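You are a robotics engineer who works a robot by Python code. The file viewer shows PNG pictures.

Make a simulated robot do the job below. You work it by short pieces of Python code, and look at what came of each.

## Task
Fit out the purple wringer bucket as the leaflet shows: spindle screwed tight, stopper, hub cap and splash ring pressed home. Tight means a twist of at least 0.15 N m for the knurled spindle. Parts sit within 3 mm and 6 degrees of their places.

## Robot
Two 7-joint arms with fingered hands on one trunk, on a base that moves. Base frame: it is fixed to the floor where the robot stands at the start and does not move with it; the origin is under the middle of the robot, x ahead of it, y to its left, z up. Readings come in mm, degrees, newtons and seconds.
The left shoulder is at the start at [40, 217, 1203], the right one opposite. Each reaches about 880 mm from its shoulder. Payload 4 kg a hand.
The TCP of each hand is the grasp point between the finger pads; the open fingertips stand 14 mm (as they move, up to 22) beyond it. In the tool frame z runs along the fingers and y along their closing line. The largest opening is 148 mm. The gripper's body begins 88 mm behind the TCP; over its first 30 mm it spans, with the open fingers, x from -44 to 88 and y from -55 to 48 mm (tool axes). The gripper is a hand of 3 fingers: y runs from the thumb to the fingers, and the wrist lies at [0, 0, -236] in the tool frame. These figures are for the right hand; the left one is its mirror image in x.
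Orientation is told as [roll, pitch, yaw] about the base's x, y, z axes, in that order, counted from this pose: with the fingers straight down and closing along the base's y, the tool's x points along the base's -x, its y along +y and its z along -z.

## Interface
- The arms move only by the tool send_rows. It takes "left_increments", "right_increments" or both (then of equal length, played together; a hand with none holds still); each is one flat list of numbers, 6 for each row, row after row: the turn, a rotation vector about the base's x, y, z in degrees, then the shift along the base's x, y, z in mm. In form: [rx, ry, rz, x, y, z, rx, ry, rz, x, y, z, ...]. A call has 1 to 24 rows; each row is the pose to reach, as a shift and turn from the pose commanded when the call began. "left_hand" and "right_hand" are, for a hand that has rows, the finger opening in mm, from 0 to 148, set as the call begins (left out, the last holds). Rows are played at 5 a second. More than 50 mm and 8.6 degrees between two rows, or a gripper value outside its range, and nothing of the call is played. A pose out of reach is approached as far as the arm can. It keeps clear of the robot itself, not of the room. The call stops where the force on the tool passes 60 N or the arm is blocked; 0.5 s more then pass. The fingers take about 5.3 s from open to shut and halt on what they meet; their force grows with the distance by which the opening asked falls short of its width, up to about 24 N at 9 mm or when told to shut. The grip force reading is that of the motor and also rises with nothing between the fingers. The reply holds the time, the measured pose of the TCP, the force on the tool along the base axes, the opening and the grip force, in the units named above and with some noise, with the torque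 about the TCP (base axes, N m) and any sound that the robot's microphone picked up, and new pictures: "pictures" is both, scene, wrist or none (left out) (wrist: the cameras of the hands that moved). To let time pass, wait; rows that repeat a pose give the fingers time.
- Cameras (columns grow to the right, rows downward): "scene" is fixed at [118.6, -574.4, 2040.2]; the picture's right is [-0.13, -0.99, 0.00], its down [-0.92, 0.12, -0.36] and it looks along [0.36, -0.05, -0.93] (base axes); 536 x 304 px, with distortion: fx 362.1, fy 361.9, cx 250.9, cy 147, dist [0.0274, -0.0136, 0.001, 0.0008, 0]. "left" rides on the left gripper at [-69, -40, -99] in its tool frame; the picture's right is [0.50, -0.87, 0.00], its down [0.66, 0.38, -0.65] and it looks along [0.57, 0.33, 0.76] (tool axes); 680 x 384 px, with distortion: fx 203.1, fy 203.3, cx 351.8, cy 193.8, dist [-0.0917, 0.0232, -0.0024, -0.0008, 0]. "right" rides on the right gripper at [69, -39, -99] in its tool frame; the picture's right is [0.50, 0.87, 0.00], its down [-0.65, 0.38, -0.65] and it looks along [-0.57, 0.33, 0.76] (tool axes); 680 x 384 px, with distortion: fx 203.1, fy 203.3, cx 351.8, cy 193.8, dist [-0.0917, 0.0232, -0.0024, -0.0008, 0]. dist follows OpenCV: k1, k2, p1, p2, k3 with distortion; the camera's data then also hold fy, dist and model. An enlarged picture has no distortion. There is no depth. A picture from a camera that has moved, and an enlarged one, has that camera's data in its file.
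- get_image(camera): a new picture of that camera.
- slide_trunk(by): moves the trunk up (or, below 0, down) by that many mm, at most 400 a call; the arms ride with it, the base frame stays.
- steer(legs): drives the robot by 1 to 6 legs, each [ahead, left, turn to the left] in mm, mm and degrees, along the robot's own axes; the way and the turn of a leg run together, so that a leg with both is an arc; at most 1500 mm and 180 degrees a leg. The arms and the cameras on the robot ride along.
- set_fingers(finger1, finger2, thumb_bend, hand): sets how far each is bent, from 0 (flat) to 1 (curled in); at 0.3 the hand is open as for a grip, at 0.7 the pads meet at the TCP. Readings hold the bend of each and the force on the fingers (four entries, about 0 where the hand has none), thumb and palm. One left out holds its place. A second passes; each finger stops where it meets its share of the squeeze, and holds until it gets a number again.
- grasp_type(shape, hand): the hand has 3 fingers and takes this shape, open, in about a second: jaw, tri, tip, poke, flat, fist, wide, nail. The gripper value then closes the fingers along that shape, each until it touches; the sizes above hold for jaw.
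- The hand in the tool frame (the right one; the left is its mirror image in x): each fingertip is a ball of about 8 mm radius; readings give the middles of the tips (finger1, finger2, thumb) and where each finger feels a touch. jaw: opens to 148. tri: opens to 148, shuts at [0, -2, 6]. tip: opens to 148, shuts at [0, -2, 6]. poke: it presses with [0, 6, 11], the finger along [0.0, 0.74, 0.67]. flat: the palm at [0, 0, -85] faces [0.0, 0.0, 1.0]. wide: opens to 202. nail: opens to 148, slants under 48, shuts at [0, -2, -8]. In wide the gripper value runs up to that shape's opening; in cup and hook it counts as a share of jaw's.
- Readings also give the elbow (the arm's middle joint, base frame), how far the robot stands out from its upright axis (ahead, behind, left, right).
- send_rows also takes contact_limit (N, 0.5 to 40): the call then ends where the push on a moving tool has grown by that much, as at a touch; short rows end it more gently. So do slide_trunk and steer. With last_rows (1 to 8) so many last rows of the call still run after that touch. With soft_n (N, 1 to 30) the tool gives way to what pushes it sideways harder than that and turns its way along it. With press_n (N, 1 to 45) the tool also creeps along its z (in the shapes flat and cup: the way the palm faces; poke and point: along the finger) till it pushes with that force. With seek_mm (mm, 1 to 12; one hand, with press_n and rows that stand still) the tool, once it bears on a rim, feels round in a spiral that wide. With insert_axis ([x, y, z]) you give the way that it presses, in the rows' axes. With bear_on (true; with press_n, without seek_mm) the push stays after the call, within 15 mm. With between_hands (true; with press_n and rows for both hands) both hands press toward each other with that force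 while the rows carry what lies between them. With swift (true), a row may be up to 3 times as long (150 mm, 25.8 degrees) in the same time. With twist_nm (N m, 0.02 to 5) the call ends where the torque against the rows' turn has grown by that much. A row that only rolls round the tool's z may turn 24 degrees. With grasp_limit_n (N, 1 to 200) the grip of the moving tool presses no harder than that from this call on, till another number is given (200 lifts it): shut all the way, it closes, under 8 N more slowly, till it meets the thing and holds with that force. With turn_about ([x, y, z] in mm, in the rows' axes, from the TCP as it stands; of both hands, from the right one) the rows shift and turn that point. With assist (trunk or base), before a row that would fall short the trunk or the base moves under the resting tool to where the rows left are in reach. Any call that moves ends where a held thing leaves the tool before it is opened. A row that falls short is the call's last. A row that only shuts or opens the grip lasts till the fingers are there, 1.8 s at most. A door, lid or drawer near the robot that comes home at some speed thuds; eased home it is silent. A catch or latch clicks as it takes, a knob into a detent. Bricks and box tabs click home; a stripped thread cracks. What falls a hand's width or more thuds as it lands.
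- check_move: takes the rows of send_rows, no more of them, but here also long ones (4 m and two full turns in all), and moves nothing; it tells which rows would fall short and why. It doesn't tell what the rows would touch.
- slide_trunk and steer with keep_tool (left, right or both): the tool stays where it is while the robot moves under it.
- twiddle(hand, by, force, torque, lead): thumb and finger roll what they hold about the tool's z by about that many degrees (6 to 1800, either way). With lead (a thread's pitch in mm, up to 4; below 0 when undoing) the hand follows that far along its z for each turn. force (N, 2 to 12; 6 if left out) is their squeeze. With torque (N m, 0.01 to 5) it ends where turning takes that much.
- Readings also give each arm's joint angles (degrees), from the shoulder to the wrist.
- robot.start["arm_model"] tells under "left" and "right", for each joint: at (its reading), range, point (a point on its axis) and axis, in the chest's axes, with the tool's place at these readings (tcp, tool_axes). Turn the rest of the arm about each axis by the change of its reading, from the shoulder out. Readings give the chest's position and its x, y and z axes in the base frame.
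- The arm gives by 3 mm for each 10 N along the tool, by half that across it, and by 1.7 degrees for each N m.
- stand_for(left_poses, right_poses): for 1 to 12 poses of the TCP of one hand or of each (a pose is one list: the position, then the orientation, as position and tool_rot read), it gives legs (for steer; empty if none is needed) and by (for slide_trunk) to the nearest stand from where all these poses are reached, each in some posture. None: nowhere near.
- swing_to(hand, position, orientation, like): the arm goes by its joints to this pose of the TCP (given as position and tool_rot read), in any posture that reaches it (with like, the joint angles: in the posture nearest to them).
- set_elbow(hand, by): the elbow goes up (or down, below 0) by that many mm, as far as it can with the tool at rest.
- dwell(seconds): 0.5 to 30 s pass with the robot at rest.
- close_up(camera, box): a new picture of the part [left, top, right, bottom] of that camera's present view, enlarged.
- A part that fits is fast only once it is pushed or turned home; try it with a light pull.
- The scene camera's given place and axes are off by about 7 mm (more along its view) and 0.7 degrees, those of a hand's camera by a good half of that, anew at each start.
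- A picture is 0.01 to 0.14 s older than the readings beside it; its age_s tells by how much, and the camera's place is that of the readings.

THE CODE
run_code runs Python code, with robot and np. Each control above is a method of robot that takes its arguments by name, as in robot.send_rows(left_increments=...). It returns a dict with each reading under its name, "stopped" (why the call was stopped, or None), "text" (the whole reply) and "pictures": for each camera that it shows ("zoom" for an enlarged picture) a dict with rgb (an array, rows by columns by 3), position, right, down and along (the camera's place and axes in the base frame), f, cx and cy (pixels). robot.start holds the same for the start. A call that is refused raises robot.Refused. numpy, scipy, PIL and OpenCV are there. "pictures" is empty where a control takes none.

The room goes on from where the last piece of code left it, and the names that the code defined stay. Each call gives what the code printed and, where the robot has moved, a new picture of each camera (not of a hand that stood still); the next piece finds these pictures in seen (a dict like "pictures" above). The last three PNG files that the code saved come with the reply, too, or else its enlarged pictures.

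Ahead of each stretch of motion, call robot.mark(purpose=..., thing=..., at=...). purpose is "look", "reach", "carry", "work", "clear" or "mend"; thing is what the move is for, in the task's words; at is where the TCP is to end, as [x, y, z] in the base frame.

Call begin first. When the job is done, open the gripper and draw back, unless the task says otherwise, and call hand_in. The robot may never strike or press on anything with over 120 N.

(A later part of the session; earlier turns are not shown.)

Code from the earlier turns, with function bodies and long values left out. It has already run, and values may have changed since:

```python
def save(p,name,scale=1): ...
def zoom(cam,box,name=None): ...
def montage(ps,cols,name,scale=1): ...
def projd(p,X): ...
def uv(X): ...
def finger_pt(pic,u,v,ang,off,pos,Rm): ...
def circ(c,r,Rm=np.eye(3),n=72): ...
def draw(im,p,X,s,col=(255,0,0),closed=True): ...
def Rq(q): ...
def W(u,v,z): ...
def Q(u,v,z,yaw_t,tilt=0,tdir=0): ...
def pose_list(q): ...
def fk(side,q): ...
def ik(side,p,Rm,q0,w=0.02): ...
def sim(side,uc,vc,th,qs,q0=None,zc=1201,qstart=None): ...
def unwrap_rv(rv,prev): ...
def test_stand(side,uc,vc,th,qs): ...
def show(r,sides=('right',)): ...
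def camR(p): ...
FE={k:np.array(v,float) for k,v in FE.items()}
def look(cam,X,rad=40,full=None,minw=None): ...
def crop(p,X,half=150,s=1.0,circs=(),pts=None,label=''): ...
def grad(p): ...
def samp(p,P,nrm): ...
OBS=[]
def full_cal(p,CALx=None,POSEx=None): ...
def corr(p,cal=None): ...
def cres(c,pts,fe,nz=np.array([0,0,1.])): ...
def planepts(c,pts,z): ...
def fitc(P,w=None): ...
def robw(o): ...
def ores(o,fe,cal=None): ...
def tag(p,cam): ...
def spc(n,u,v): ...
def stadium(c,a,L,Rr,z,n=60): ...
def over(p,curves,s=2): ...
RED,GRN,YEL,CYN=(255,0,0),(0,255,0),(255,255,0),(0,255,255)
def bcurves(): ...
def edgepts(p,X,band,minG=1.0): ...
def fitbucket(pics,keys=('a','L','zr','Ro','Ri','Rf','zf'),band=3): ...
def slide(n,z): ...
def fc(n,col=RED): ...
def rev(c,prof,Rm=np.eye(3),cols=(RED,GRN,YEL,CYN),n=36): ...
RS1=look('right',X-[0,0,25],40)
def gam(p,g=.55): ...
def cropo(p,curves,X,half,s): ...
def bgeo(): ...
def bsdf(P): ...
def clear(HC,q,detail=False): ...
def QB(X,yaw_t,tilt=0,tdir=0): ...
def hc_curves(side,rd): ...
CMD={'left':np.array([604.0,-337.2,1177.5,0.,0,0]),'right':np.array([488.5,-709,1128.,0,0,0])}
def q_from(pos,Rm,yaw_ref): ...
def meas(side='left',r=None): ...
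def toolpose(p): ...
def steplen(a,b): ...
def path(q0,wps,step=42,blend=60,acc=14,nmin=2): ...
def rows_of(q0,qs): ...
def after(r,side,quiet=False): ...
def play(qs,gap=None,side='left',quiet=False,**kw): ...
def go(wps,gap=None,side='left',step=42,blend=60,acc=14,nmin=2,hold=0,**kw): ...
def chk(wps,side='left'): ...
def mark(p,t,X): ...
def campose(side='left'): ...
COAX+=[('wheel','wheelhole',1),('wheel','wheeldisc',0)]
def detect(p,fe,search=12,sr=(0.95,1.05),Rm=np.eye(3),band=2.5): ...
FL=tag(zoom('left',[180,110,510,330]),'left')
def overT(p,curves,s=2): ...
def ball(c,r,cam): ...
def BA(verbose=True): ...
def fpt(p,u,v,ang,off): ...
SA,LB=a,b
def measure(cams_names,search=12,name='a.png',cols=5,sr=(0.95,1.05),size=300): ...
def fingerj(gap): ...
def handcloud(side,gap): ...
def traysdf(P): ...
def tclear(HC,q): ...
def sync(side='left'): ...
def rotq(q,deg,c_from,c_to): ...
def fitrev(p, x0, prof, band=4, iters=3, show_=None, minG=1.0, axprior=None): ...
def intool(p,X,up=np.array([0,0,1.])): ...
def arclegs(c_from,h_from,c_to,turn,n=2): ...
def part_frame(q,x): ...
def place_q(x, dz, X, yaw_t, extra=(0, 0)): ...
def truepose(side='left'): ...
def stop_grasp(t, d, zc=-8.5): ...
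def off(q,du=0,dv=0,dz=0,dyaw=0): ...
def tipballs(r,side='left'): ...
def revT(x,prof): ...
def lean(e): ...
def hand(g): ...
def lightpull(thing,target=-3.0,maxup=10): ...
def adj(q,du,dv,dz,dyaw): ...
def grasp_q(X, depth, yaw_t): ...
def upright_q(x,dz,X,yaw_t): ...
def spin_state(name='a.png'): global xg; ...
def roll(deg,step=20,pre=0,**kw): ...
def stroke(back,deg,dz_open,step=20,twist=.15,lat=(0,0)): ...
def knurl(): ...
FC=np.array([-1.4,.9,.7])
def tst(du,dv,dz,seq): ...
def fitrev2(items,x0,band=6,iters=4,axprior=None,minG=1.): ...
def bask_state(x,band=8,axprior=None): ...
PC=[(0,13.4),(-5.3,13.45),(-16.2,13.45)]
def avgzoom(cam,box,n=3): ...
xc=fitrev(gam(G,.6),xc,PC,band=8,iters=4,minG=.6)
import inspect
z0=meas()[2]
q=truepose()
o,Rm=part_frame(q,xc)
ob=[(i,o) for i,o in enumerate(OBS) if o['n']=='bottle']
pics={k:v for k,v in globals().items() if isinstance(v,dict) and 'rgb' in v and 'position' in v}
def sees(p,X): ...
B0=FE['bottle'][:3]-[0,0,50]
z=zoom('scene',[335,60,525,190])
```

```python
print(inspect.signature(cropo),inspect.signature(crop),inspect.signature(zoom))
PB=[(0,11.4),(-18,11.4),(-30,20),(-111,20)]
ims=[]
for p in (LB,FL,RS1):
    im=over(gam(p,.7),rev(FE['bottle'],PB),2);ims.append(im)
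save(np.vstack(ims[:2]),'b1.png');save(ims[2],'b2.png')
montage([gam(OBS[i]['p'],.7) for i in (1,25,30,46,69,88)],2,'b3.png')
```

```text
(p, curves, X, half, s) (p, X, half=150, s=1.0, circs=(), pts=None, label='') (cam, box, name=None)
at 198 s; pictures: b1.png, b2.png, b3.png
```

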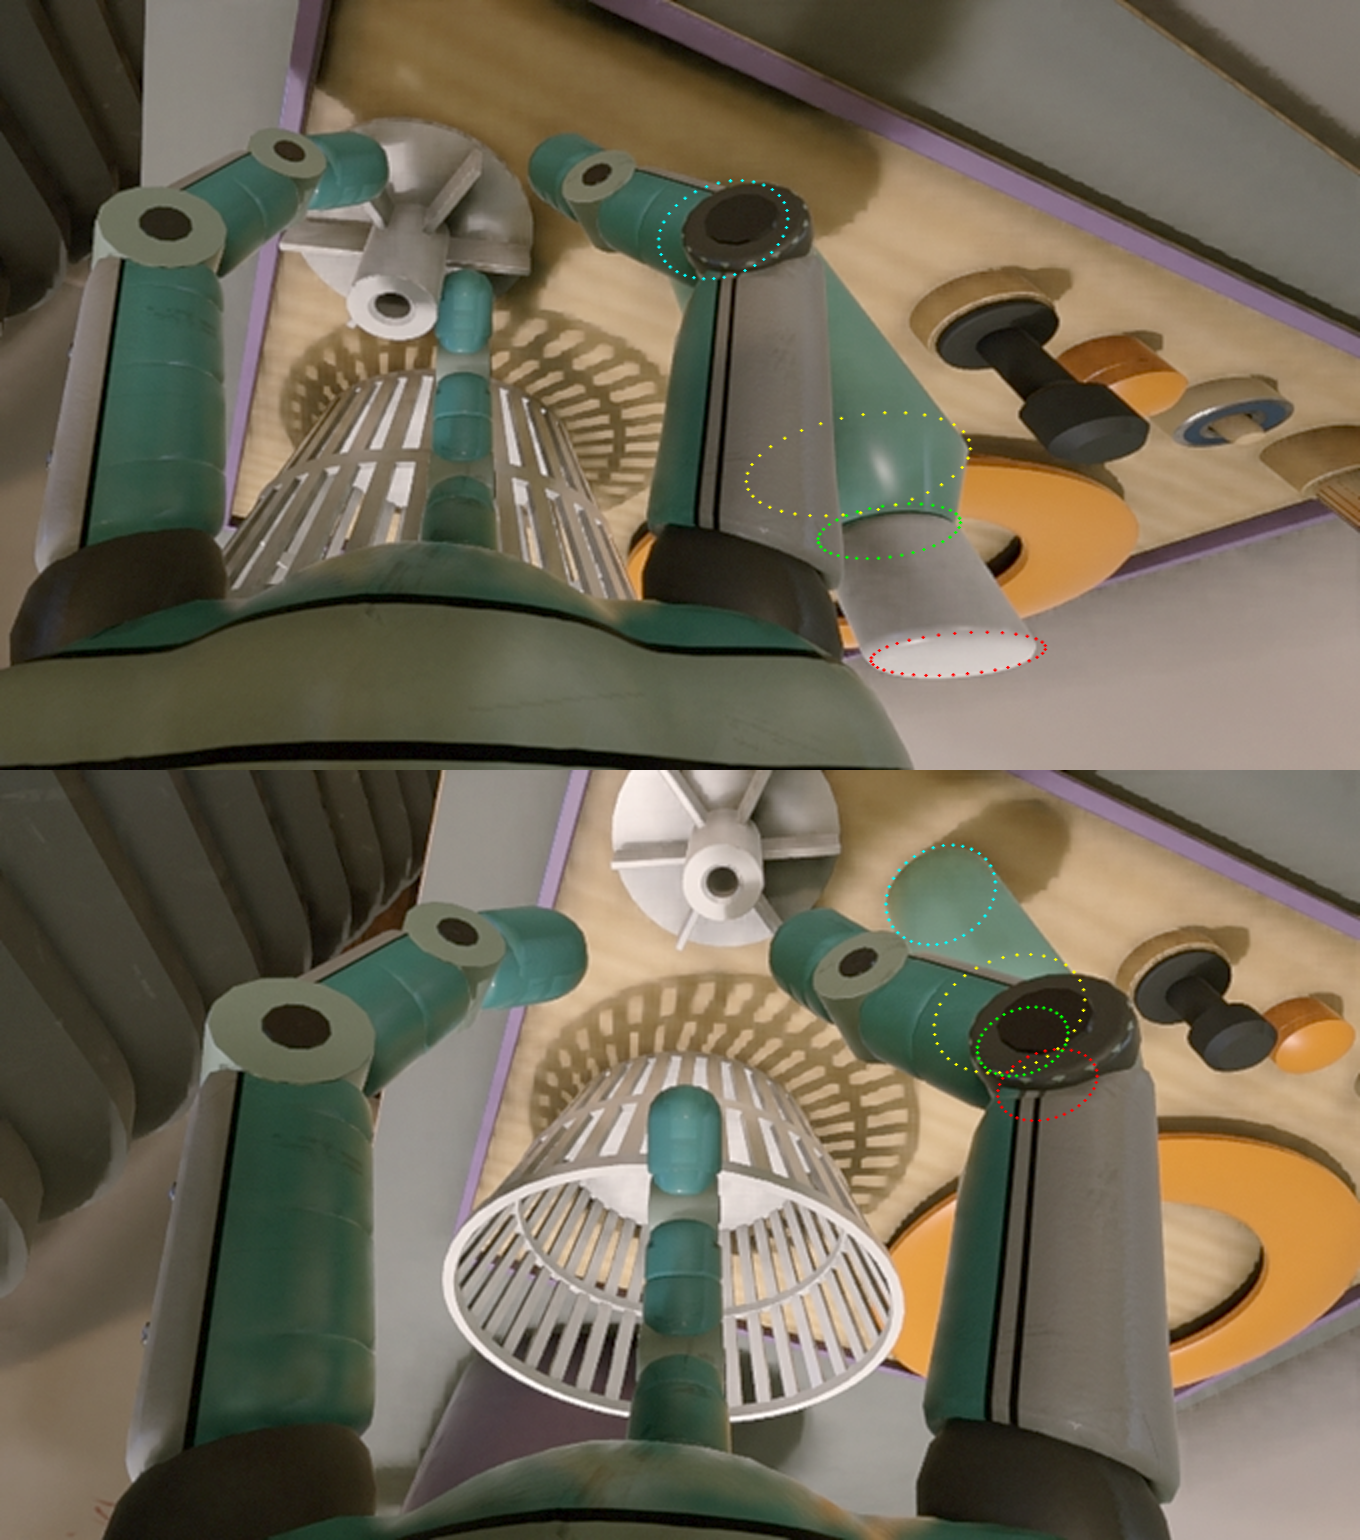

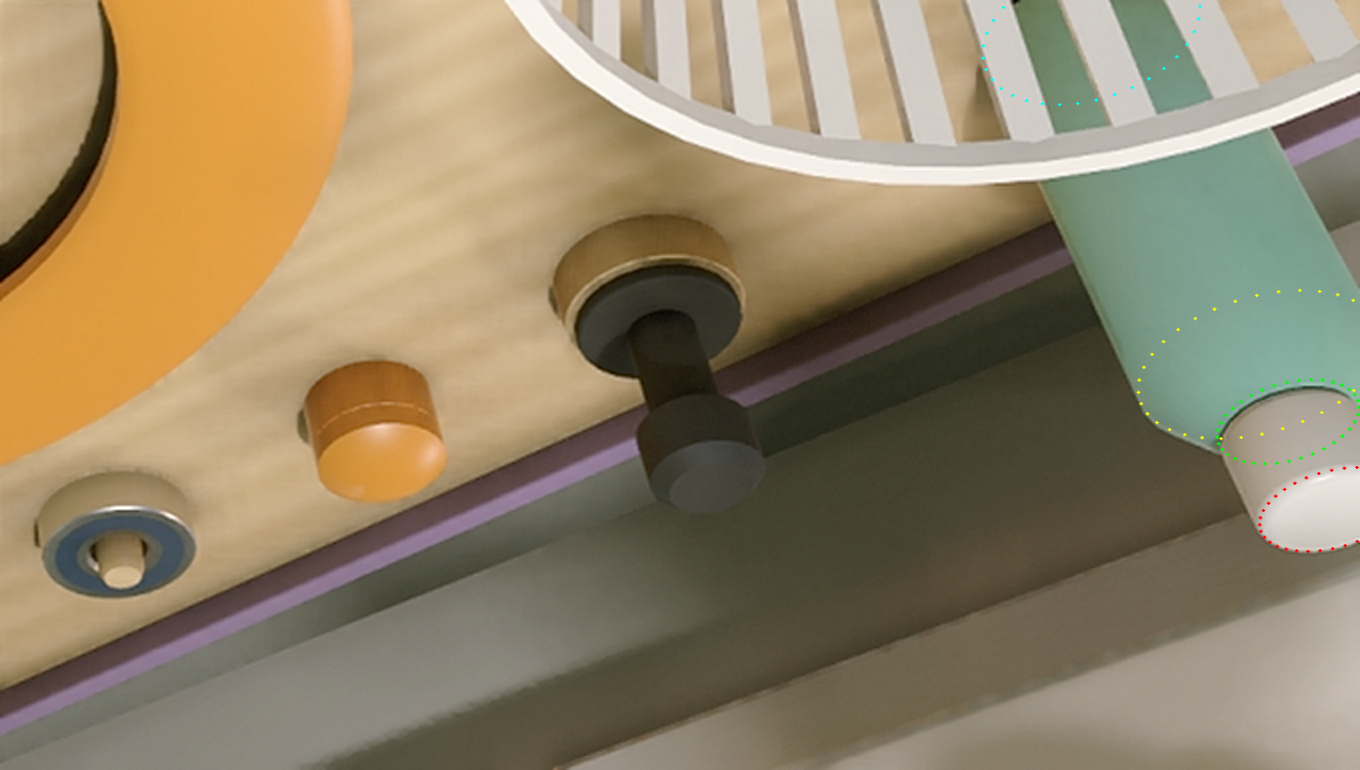

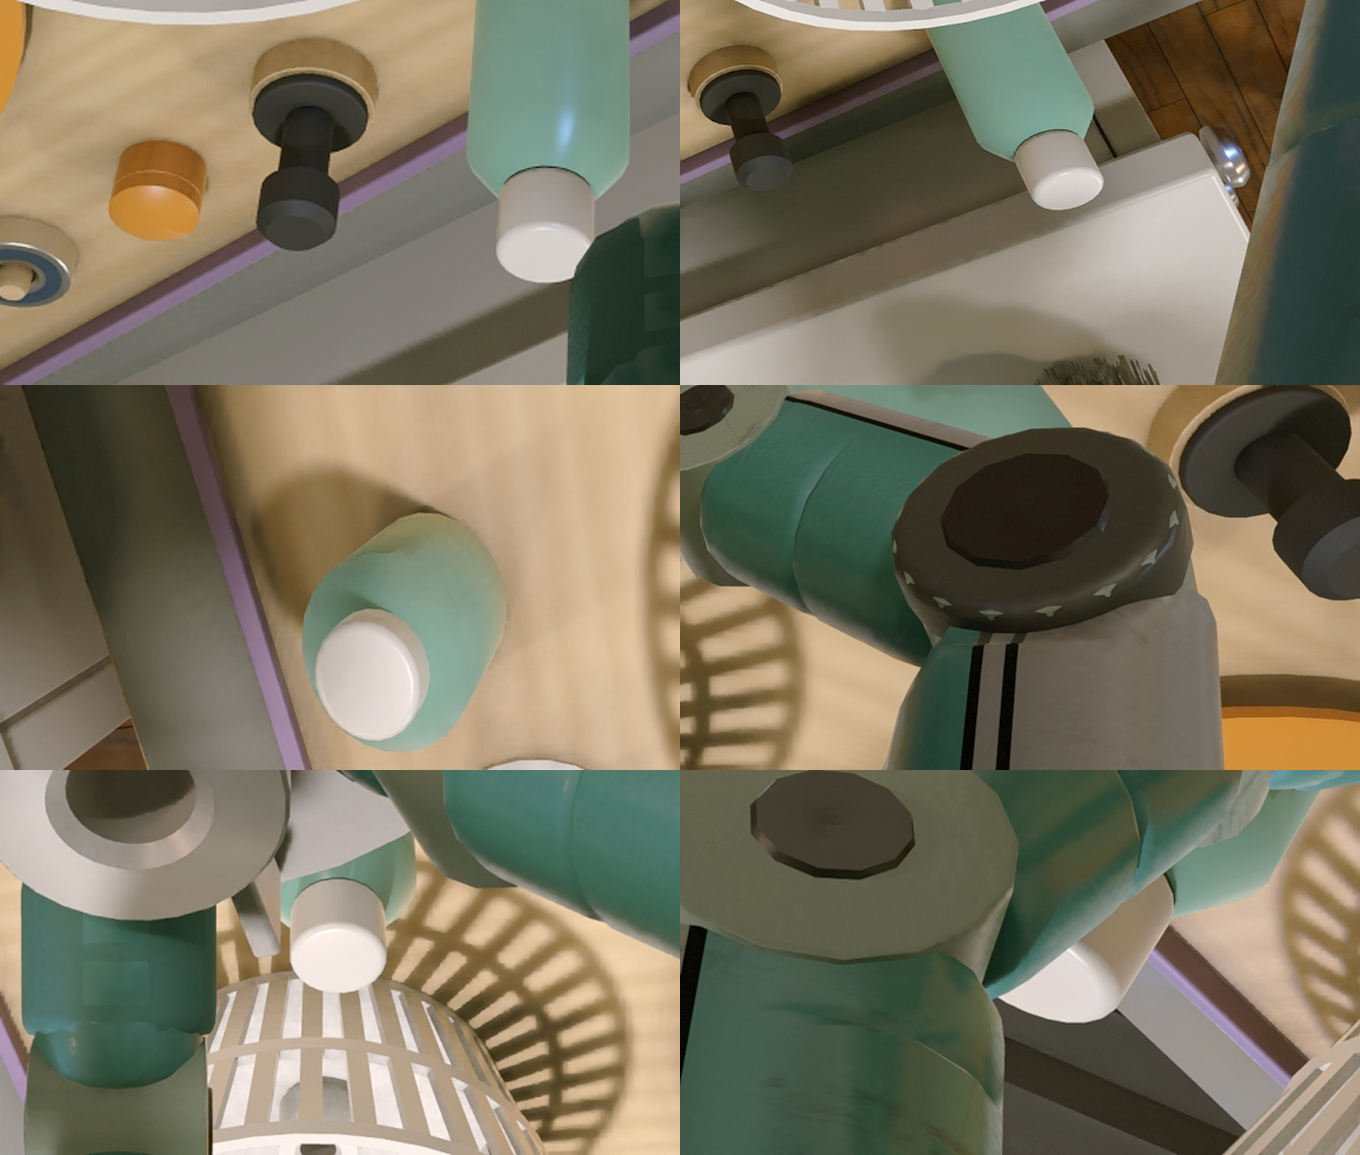

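```python
q0=meas();print(uv(q0),uv(FE['bottle']),uv(FE['hold2']))
qrel=q0.copy();qrel[2]-=1
sv=CMD['left'].copy()
qg=grasp_q(FE['bottle'],9,60);print(qg)
wps=[off(qrel,dz=25),np.r_[qrel[:2],1062,qrel[3],0,0],Q(800,-250,1058,48),off(qg,dz=95),off(qg,dz=42)]
qs=path(qrel,wps,42,[10,30,120,50]);print(len(qs))
Hc=hand(40)
for q in qs: print(np.round(uv(q)),np.round(q[2:]),round(clear(Hc,q),1),round(np.linalg.norm(q[:3]+[0,0,236]-W(438,-188,1319))))
print(chk(list(qs)))
```

```text
[ 732.91 -477.92] [715.39  -3.  ] [ 802.5  -701.53]
[ 653.26 -291.85  915.3    36.3     0.      0.  ]
18
[ 733. -478.] [963.  11.  -0.   3.] 50.7 431
[ 733. -478.] [990.  11.  -0.   3.] 53.4 424
[ 733. -478.] [1031.   11.   -0.    1.] 68.0 417
[ 739. -458.] [1061.   12.   -0.    0.] 67.0 405
[ 750. -419.] [1061.   15.    0.    0.] 40.6 389
[ 762. -380.] [1060.   17.    0.    0.] 30.6 377
[ 772. -341.] [1059.   19.    0.    0.] 29.7 369
[ 779. -301.] [1057.   21.    0.    0.] 48.7 361
[ 782. -261.] [1054.   23.    0.    0.] 81.5 353
[ 780. -221.] [1050.   26.    0.    0.] 114.9 345
[ 774. -181.] [1044.   28.    0.    0.] 148.9 338
[ 763. -143.] [1037.   30.    0.    0.] 183.2 331
[ 750. -105.] [1030.   31.    0.    0.] 217.4 327
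[737. -67.] [1022.   33.    0.    0.] 252.5 328
[724. -30.] [1013.   35.    0.    0.] 287.9 334
[716.  -5.] [990.  36.   0.   0.] 306.9 345
[715.  -5.] [967.  36.   0.   0.] 303.8 352
[715.  -5.] [957.  36.   0.   0.] 302.8 356
every row is in reach
at 198 s; pictures: scene
```

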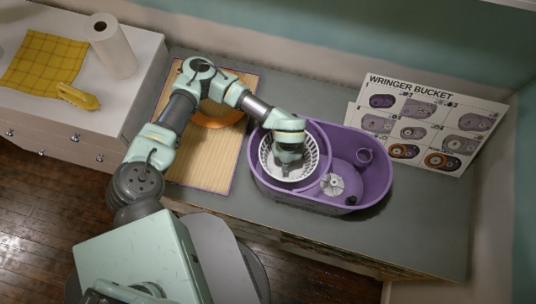

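```python
CMD['left']=meas();q0=CMD['left'].copy()
qup=np.r_[q0[:2],1020,q0[3],0,0]
mark('clear','hub cap',qup)
qs=np.vstack([[q0],path(q0,[off(q0,dz=22),qup],30,10,8)])
r=play(qs,gap=40)
sync()
capc=np.r_[FE['spintop2'][:2],949]
p=look('left',capc,40);print(PC)
save(over(gam(p,.7),rev(capc,PC)+rev(FE['hub2'],[(0,13.8)],cols=(CYN,))),'c.png')
```

```text
t 201.8 stopped: None
left pos [478.3, -732.1, 1022.2] rot [0.2, 0.0, 11.2] F [-0.2, 0.0, 0.2] T [0.0, -0.01, 0.01]
  gap 40.4 grip 0.0 ff [0.0, 0.1, 0.1, 0.0, 0.0, 0.1] tips [[-24.9, 13.9, 5.2], [24.4, 14.7, 6.0], [0.1, -28.4, 6.5]]
  j [69.3, 52.4, -73.9, 115.0, -140.3, 116.2, 16.9] elbow [652.2, -511.2, 1241.8]
  extra {"left joints allow a turn about the tool's z of": [210.0, -170.0]}
  meas-cmd [-0.7   0.1   2.2  -0.01  0.04 -0.2 ]
cam-cmd [-0.29  0.09  3.35  0.04  0.03 -0.24]
[(0, 13.4), (-5.3, 13.45), (-16.2, 13.45)]
at 202 s; pictures: scene, left, c.png
```

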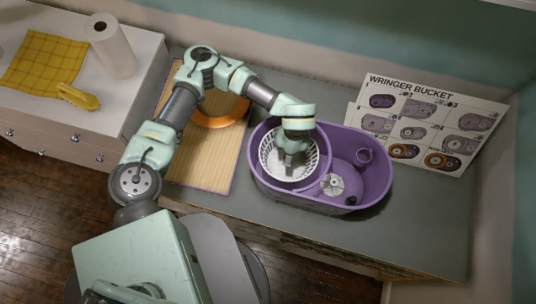

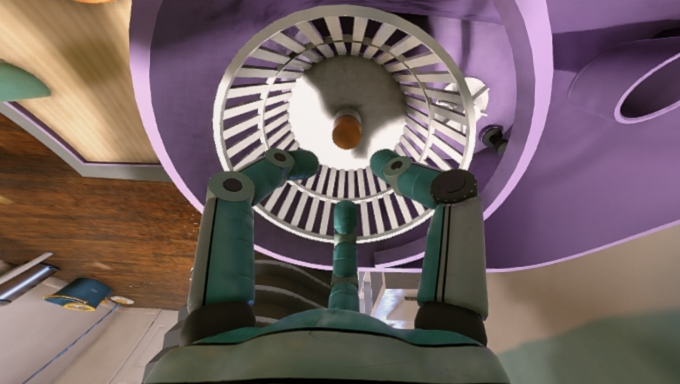

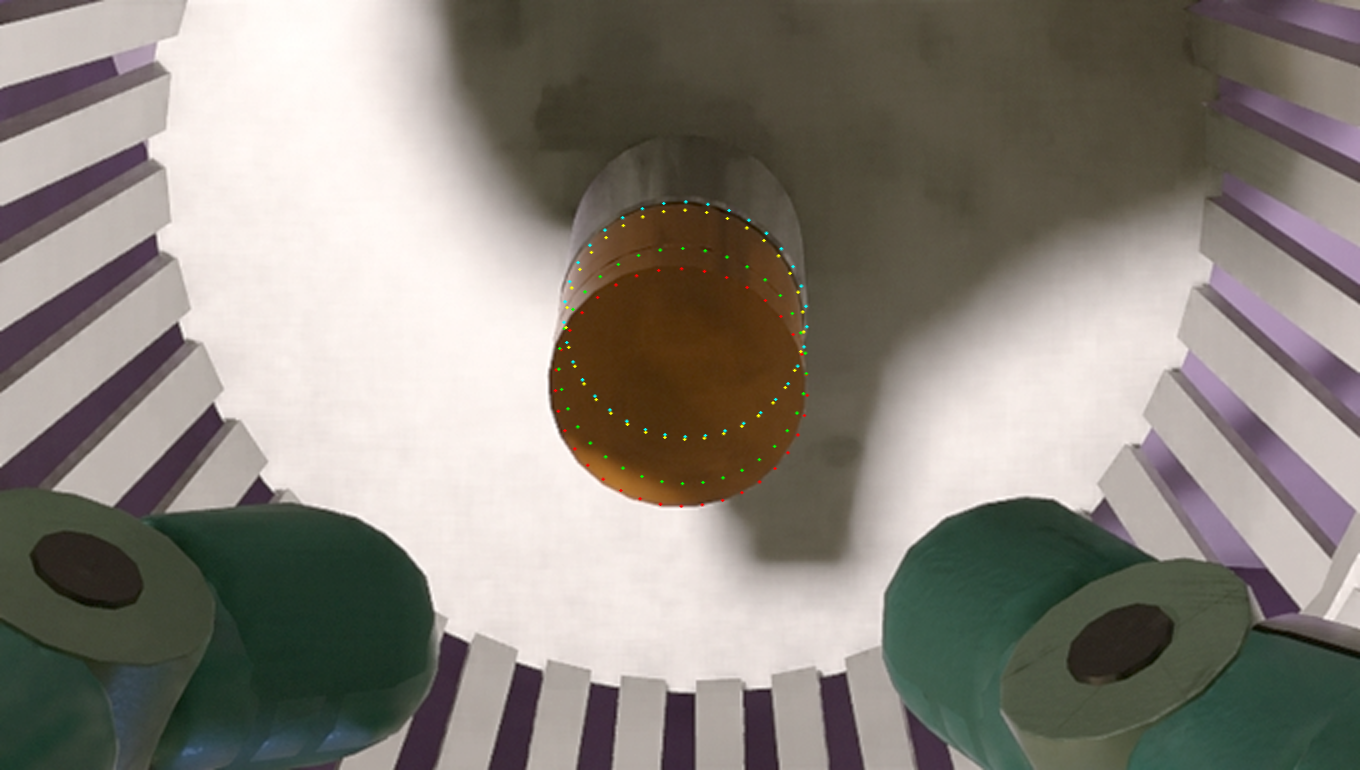

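```python
FE['cap2']=np.r_[FE['spintop2'][:2],948.7,13.4];COAX.append(('cap2','spintop2',0))
measure([('left',['cap2','hold2']),('scene',['hold2'])],search=5,name='a.png',size=400)
BA(['cap2','hold2','spintop2'])
RIM1=tag(robot.get_image(camera='left')['pictures']['left'],'left')
cc=np.r_[FE['spintop2'][:2],1015.2]
save(over(RIM1,rev(cc,[(0,118.1),(0,126.4)],n=90)+rev(FE['hold2'],[(0,20.7),(0,25.5),(-45,25.5)])),'r.png')
```

```text
cap2 [ 480.59 -731.29  951.6    13.4 ] sd [0.34 0.34 1.39] uv [ 734.   -476.44]
hold2 [ 453.12 -965.13  973.79   20.67] sd [0.41 0.46 0.6 ] uv [ 802.83 -701.61]
spintop2 [ 480.58 -731.32  943.74    3.97] sd [0.31 0.31 0.62] uv [ 734.   -476.47]
left [ 4.34 -0.76 -7.2  -0.07 -0.24  0.18] [0.1  0.1  0.1  0.06 0.05 0.06]
pose rms [0.49 0.59 0.49 0.02 0.02 0.03] now [ 0.32  0.62  1.17 -0.03 -0.03  0.02] bad []
at 202 s; pictures: a.png, r.png
```

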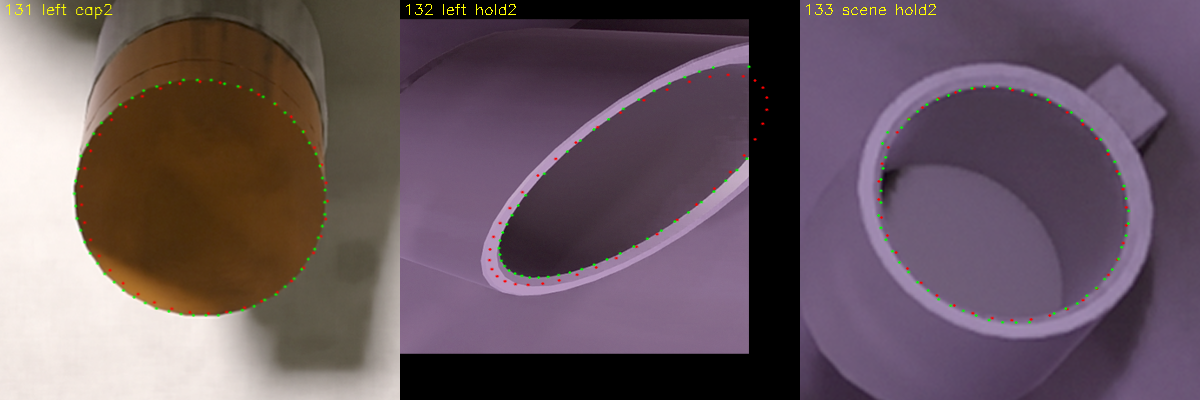

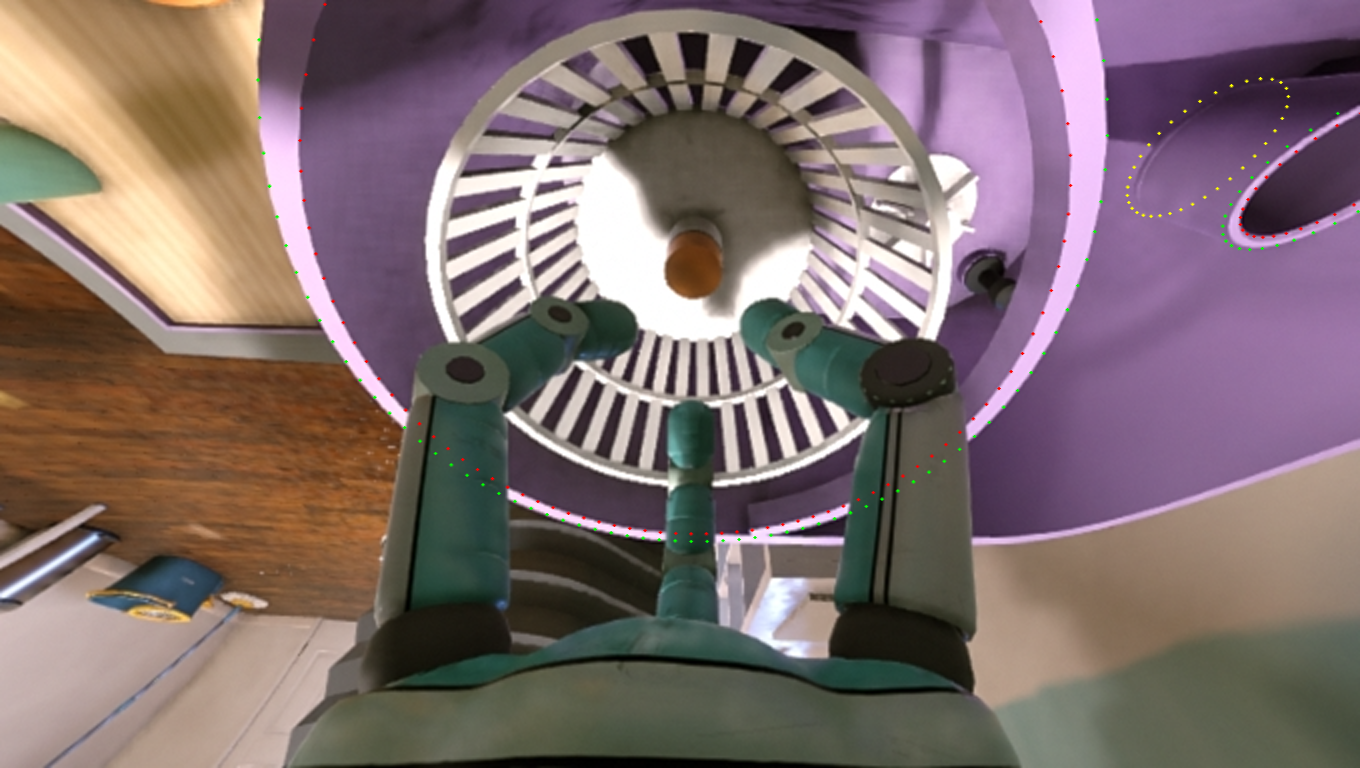

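```python
q0=CMD['left'].copy()
qg=grasp_q(FE['bottle'],9,60)
wps=[np.r_[q0[:2],1062,q0[3],0,0],Q(800,-250,1058,48),off(qg,dz=95),off(qg,dz=40)]
mark('reach','bottle',qg)
r=go(wps,gap=44,step=42,blend=[30,120,50])
sync()
measure([('left',['bottle']),('scene',['bottle'])],search=6,name='a.png',size=400)
p=look('left',FE['bottle'][:3]-[0,0,50],70);save(over(gam(p,.7),rev(FE['bottle'],PB)),'b.png')
```

```text
t 205.6 stopped: None
left pos [654.5, -292.5, 953.8] rot [-0.3, 0.2, 36.3] F [0.2, 0.3, 0.0] T [0.0, -0.02, 0.02]
  gap 44.8 grip 0.0 ff [0.1, 0.1, 0.0, 0.1, 0.0, 0.0] tips [[-26.1, 14.6, 6.5], [26.1, 14.7, 6.4], [0.1, -30.7, 6.1]]
  j [66.1, 125.2, -113.8, 124.8, -119.4, 54.2, 8.8] elbow [579.8, -102.8, 1390.1]
  extra {"left joints allow a turn about the tool's z of": [260.0, -210.0]}
  meas-cmd [ 1.2  -0.67 -1.59  0.   -0.02  0.36]
cam-cmd [ 0.06 -0.58 -0.26  0.11  0.05  0.34]
at 206 s; pictures: scene, left, a.png, b.png
```

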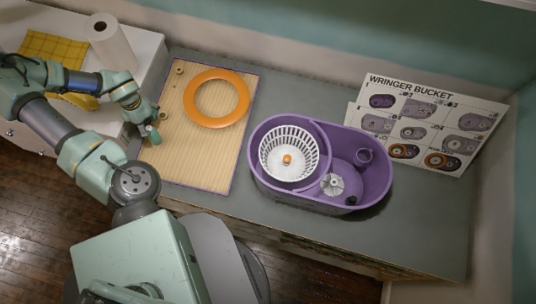

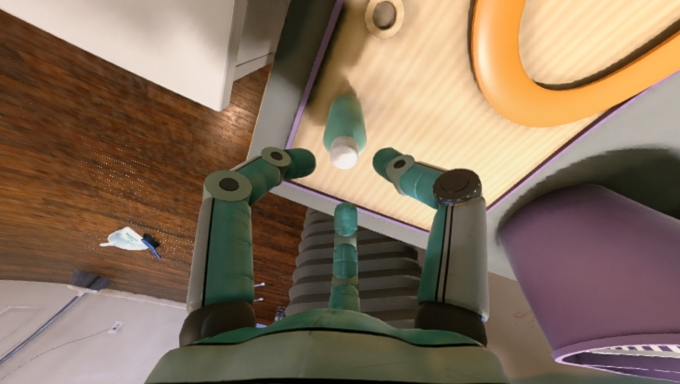

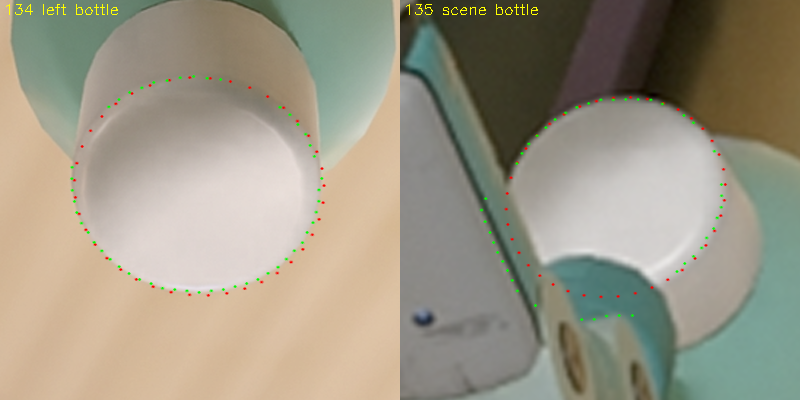

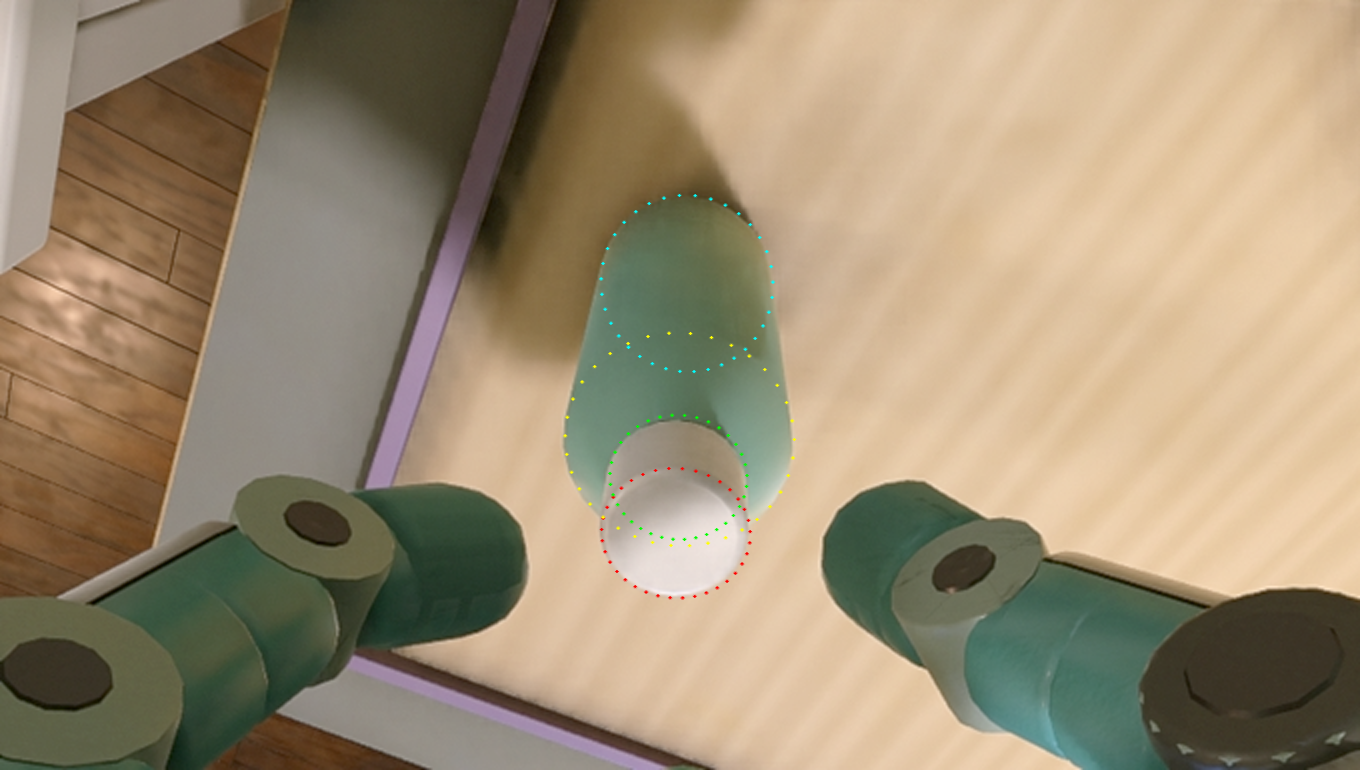

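```python
OBS[135]['ok']=False
BA(['bottle'])
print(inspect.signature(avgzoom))
RL1=tag(zoom('left',[450,0,680,135]),'left');RS_1=tag(zoom('scene',[160,62,280,134]),'scene');BS_1=tag(zoom('scene',[225,108,375,200]),'scene')
RL2=tag(zoom('left',[500,55,620,130]),'left')
save(gam(RL1,.8),'r1.png',2);save(gam(RS_1,.8),'r2.png',2);save(gam(BS_1,.8),'r3.png',2)
```

```text
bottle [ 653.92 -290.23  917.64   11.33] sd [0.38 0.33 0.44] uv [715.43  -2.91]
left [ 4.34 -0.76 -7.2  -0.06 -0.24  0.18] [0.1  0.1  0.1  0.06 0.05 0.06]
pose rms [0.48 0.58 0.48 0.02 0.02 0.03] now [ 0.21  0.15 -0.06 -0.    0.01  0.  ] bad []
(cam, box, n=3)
at 206 s; pictures: r1.png, r2.png, r3.png
```

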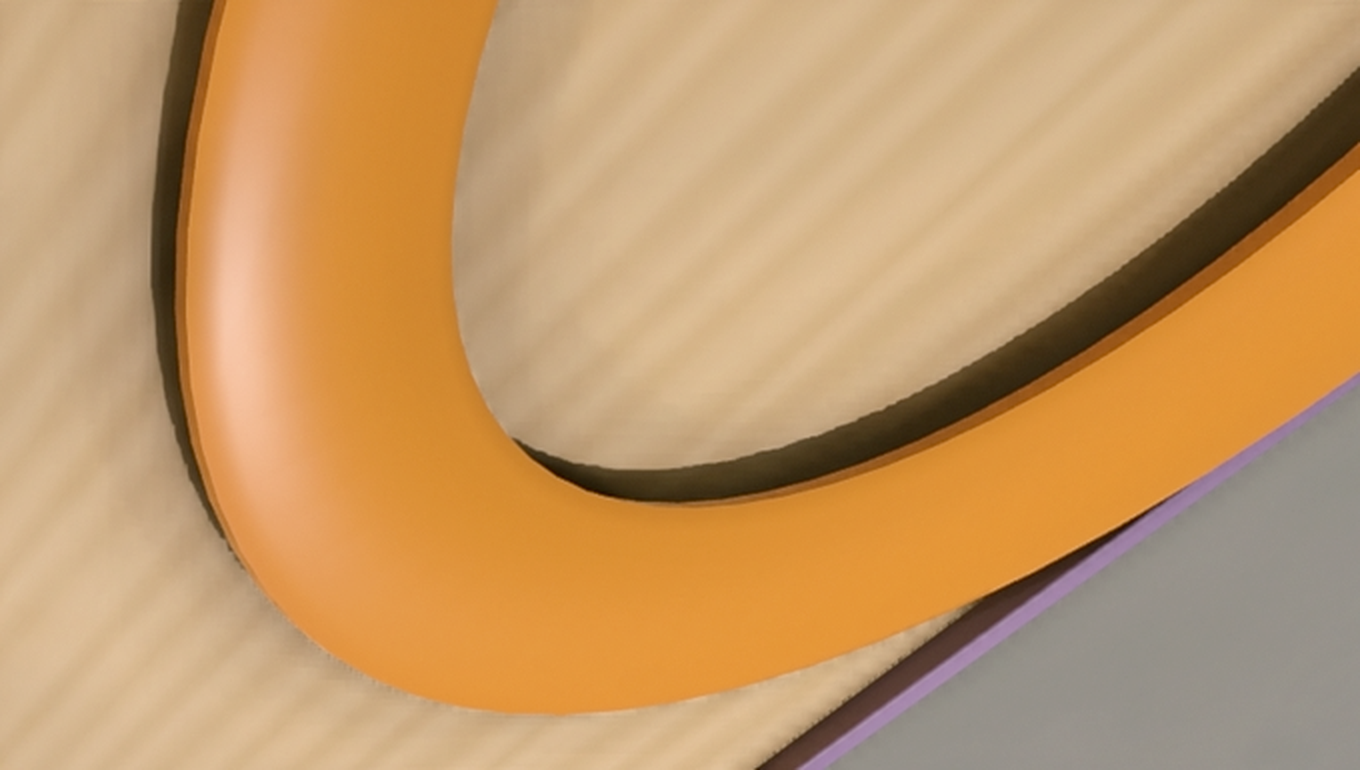

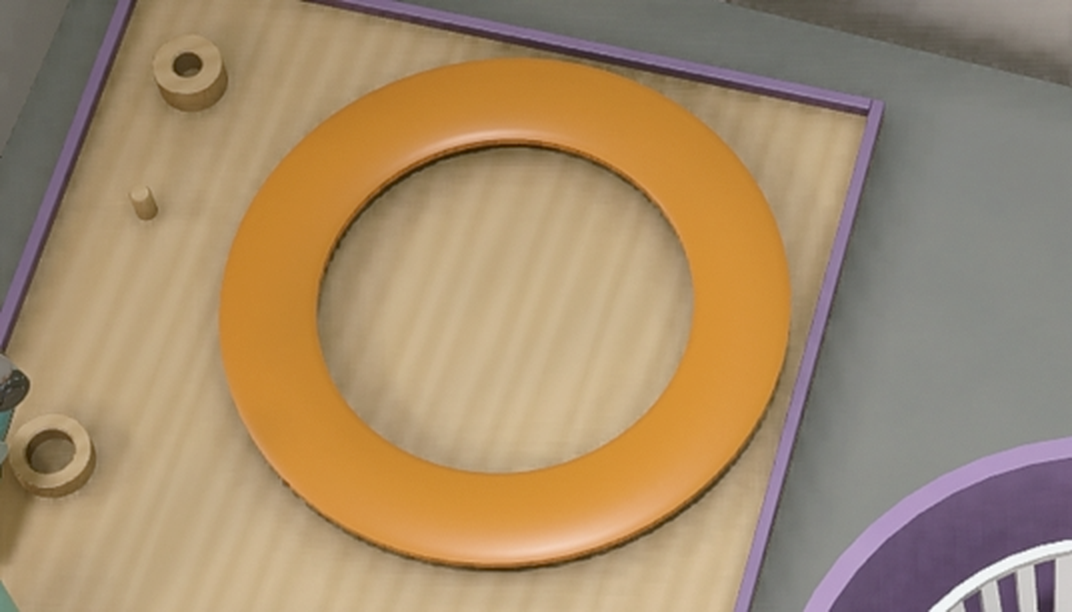

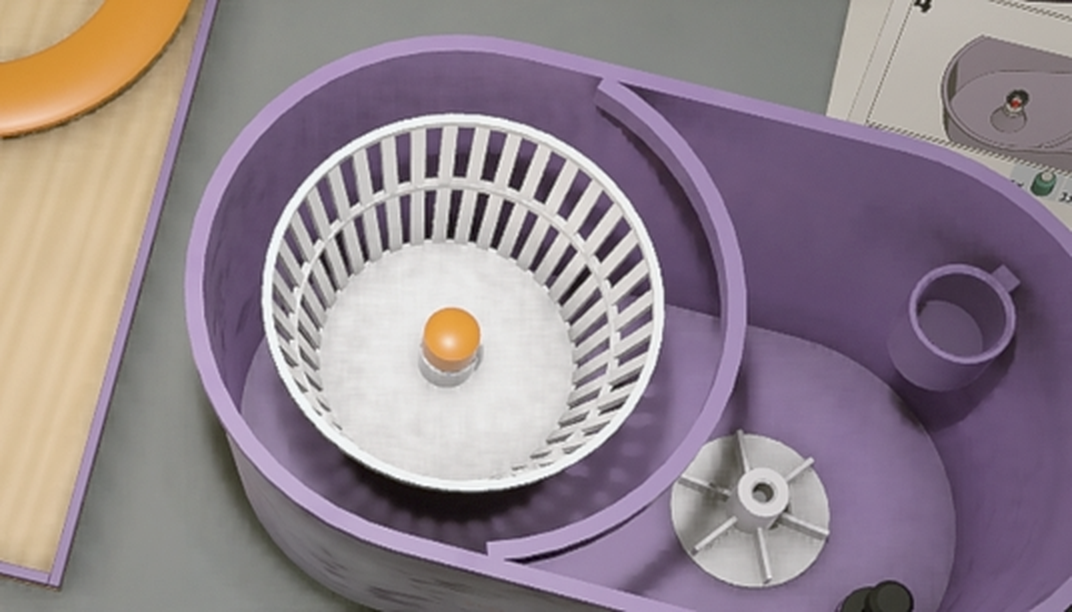

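```python
CMD['left']=truepose()
qg=grasp_q(FE['bottle'],9,60)
mark('reach','bottle',qg)
r=go([qg],gap=34,step=14,acc=6,quiet=True)
print(r['stopped'],r['left_contact_force'],r['left_finger forces'])
if not r['stopped'] and max(r['left_finger forces'])<1:
    r=play([qg]*2,gap=0,grasp_limit_n=14)
    p=look('left',FE['bottle'][:3]-[0,0,35],55);save(over(gam(p,.7),rev(FE['bottle'],PB)),'b.png')
```

```text
true-cmd [-0.63 -0.18  0.81  0.06  0.04 -0.01]
None [0.2, 0.3, -0.3] [0.0, 0.0, 0.1, 0.0, 0.1, 0.0]
t 209.4 stopped: None
left pos [653.7, -292.1, 915.8] rot [0.2, -0.2, 36.4] F [0.3, 0.3, -0.3] T [0.01, -0.01, 0.02]
  gap 19.0 grip 14.3 ff [13.1, 12.8, 0.0, 0.0, 13.3, 0.0] tips [[-14.9, 9.3, 5.5], [14.0, 8.2, 6.0], [0.4, -15.7, 5.0]]
  j [71.1, 121.0, -123.0, 121.5, -124.6, 50.9, 13.9] elbow [596.8, -114.8, 1361.8]
  extra {'left_mean force': [0.1, 0.09, 0.25], 'left_touch': [[-11.1, 5.7, 4.9], [9.1, 5.3, 6.1], [-0.5, -11.2, 5.4]], 'right_mean force': [0.07, -0.1, 0.0], "left joints allow a turn about the tool's z of": [260.0, -200.0]}
  meas-cmd [ 0.37 -0.32  0.46  0.1  -0.04 -0.28]
at 209 s; pictures: scene, left, b.png
```

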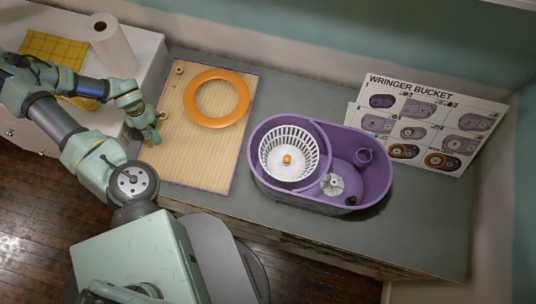

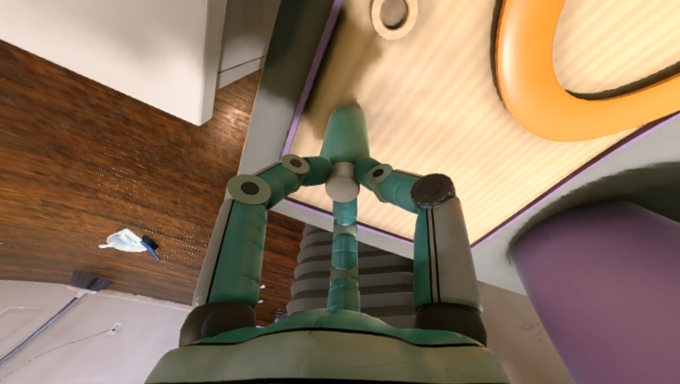

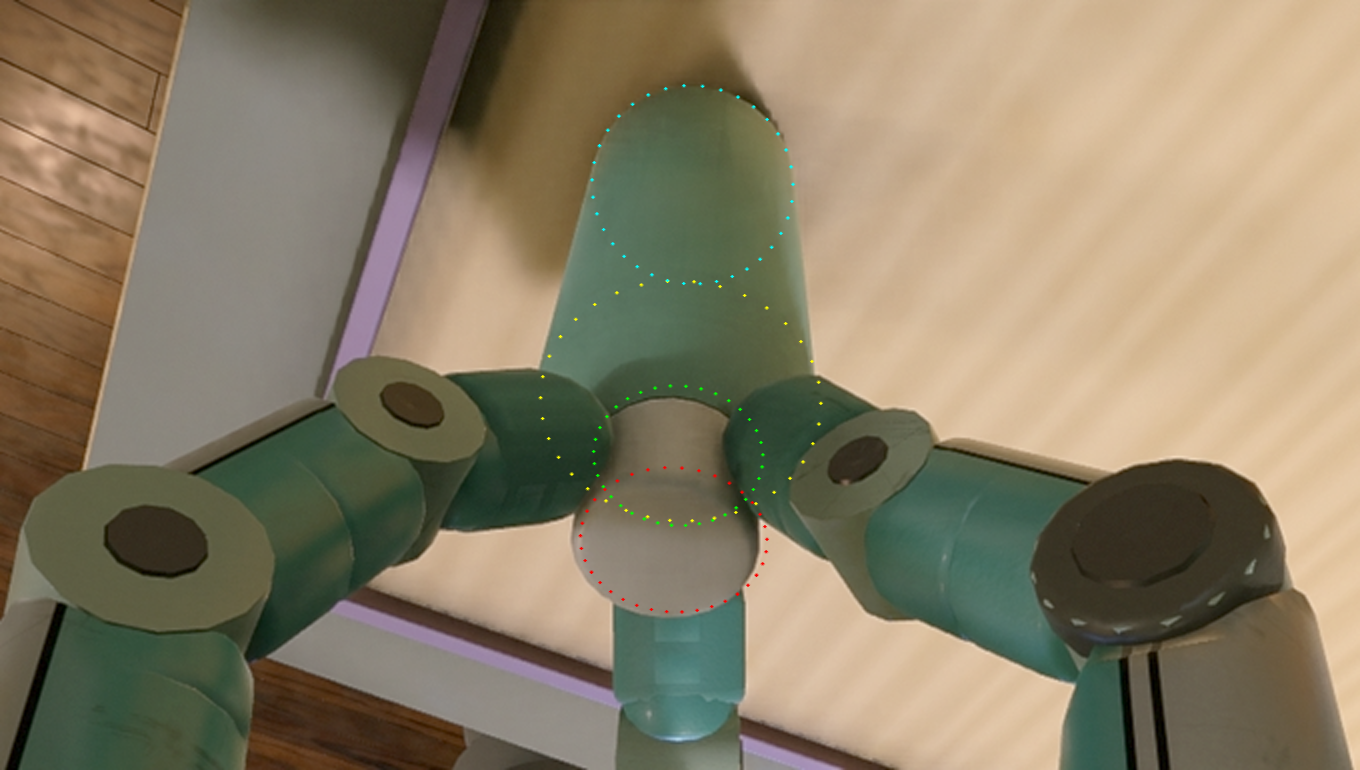

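```python
RL3=tag(zoom('left',[470,0,680,150]),'left')
H2=FE['hold2'];qg=CMD['left'].copy()
qh=grasp_q(np.r_[H2[:2],H2[2]+20+111],9,35)
wps=[off(qg,dz=70),Q(770,-150,1135,55),Q(815,-330,1155,48),np.r_[qh[:2],1155,qh[3:]],qh]
qs=path(qg,wps,42,[35,90,120,22],acc=10);print(len(qs))
Hc=hand(20);Bc=np.array([[0,0,d,20,0] for d in (30,50,70,90,95)],float)
for q in qs: print(np.round(uv(q)),np.round(q[2:]),round(clear(Hc,q),1),round(clear(Bc,q),1),round(np.linalg.norm(q[:3]+[0,0,236]-W(438,-188,1319))))
print(chk(list(qs[::2])+[qs[-1],off(qh,dz=-70)]))
```

```text
25
[716.  -5.] [925.  36.   0.   0.] 301.5 335.2 368
[716.  -5.] [945.  36.   0.   0.] 301.9 333.8 360
[717.  -7.] [973.  36.   0.   0.] 301.9 328.7 350
[723. -26.] [1007.   36.    0.    0.] 291.1 307.9 337
[734. -53.] [1035.   35.    0.    0.] 271.9 278.1 329
[744. -81.] [1064.   34.    0.    0.] 251.8 250.1 325
[ 754. -109.] [1091.   33.    0.    0.] 233.0 221.9 326
[ 765. -141.] [1114.   32.    0.    0.] 213.8 190.5 332
[ 776. -177.] [1131.   30.    0.    0.] 192.9 157.5 341
[ 786. -215.] [1141.   29.    0.    0.] 170.4 123.9 354
[ 796. -254.] [1147.   27.    0.    0.] 149.3 90.7 369
[ 803. -294.] [1150.   26.    0.    0.] 133.1 59.4 386
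[ 808. -335.] [1152.   24.    0.    0.] 124.5 34.0 404
[ 811. -376.] [1154.   23.    0.    0.] 124.1 23.8 423
[ 811. -417.] [1155.   21.    0.    0.] 125.0 29.0 444
[ 811. -457.] [1155.   20.    0.    0.] 128.0 39.5 465
[ 809. -498.] [1155.   18.    0.    0.] 127.4 40.1 489
[ 808. -539.] [1155.   17.    0.    0.] 125.2 29.8 515
[ 806. -580.] [1155.   16.    0.    0.] 125.1 24.8 543
[ 805. -621.] [1155.   14.    0.    0.] 126.9 36.3 572
[ 804. -662.] [1155.   13.    0.    0.] 130.0 46.9 603
[ 802. -697.] [1150.   12.    0.    0.] 122.6 36.6 629
[ 802. -703.] [1126.   11.    0.    0.] 97.9 19.7 632
[ 802. -703.] [1109.   11.    0.    0.] 81.7 16.4 631
[ 802. -703.] [1102.   11.    0.    0.] 75.0 13.7 631
every row is in reach
at 209 s; pictures: scene, 658_zoom.png
```

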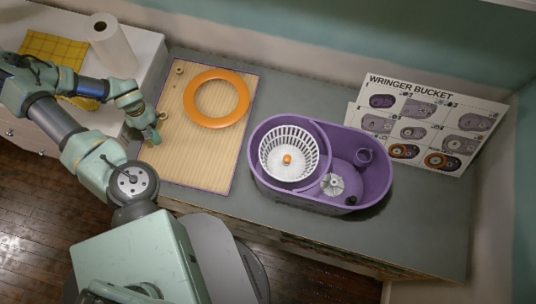

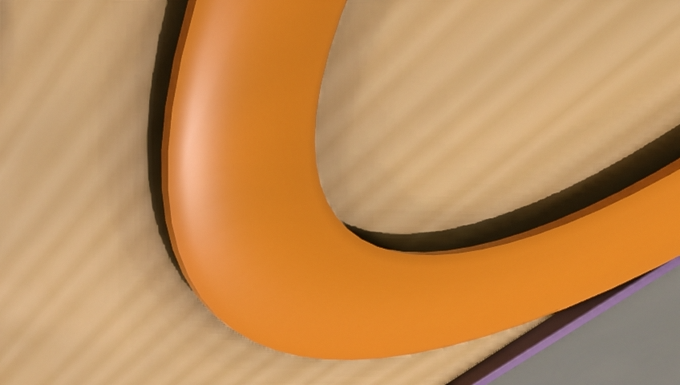

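```python
mark('carry','bottle',off(qh,dz=-65))
r=go([off(qg,dz=45)],step=16,acc=5)
sync()
Xb=meas()[:3]+[0,0,-35]
pB=look('left',Xb,55)
PB2=[(-0.3,11.35),(-16,11.35),(-111.3,20)]
xb0=np.r_[FC+[0,0,-3],0,0]
xb=fitrev(pB,xb0,PB2,band=7,iters=4,show_='b.png')
print(part_frame(meas(),xb))
```

```text
t 211.0 stopped: None
left pos [652.5, -292.0, 959.8] rot [0.2, -0.1, 36.4] F [-0.6, -0.5, -1.0] T [-0.01, -0.03, 0.01]
  gap 19.0 grip 13.7 ff [13.2, 12.9, 0.1, 0.1, 13.4, 0.0] tips [[-14.9, 9.3, 5.5], [14.0, 8.2, 6.0], [0.4, -15.7, 5.0]]
  j [65.5, 125.5, -112.7, 125.5, -119.7, 55.3, 8.8] elbow [579.6, -103.1, 1391.5]
  extra {'left_touch': [[-11.7, 6.1, 4.7], [8.9, 5.7, 5.9], [0.1, -10.8, 4.9]], "left joints allow a turn about the tool's z of": [260.0, -210.0]}
  meas-cmd [-0.83 -0.22 -0.54  0.1   0.04 -0.22]
cam-cmd [-1.09 -0.71 -1.05  0.1  -0.06 -0.24]
in hand [-1.82  1.77 -2.46  0.59  0.51] med 0.115 172
(array([ 652.92, -289.51,  962.27]), array([[ 0.8 , -0.59,  0.  ],
       [ 0.59,  0.8 ,  0.01],
       [-0.01, -0.01,  1.  ]]))
at 211 s; pictures: scene, left, b.png
```

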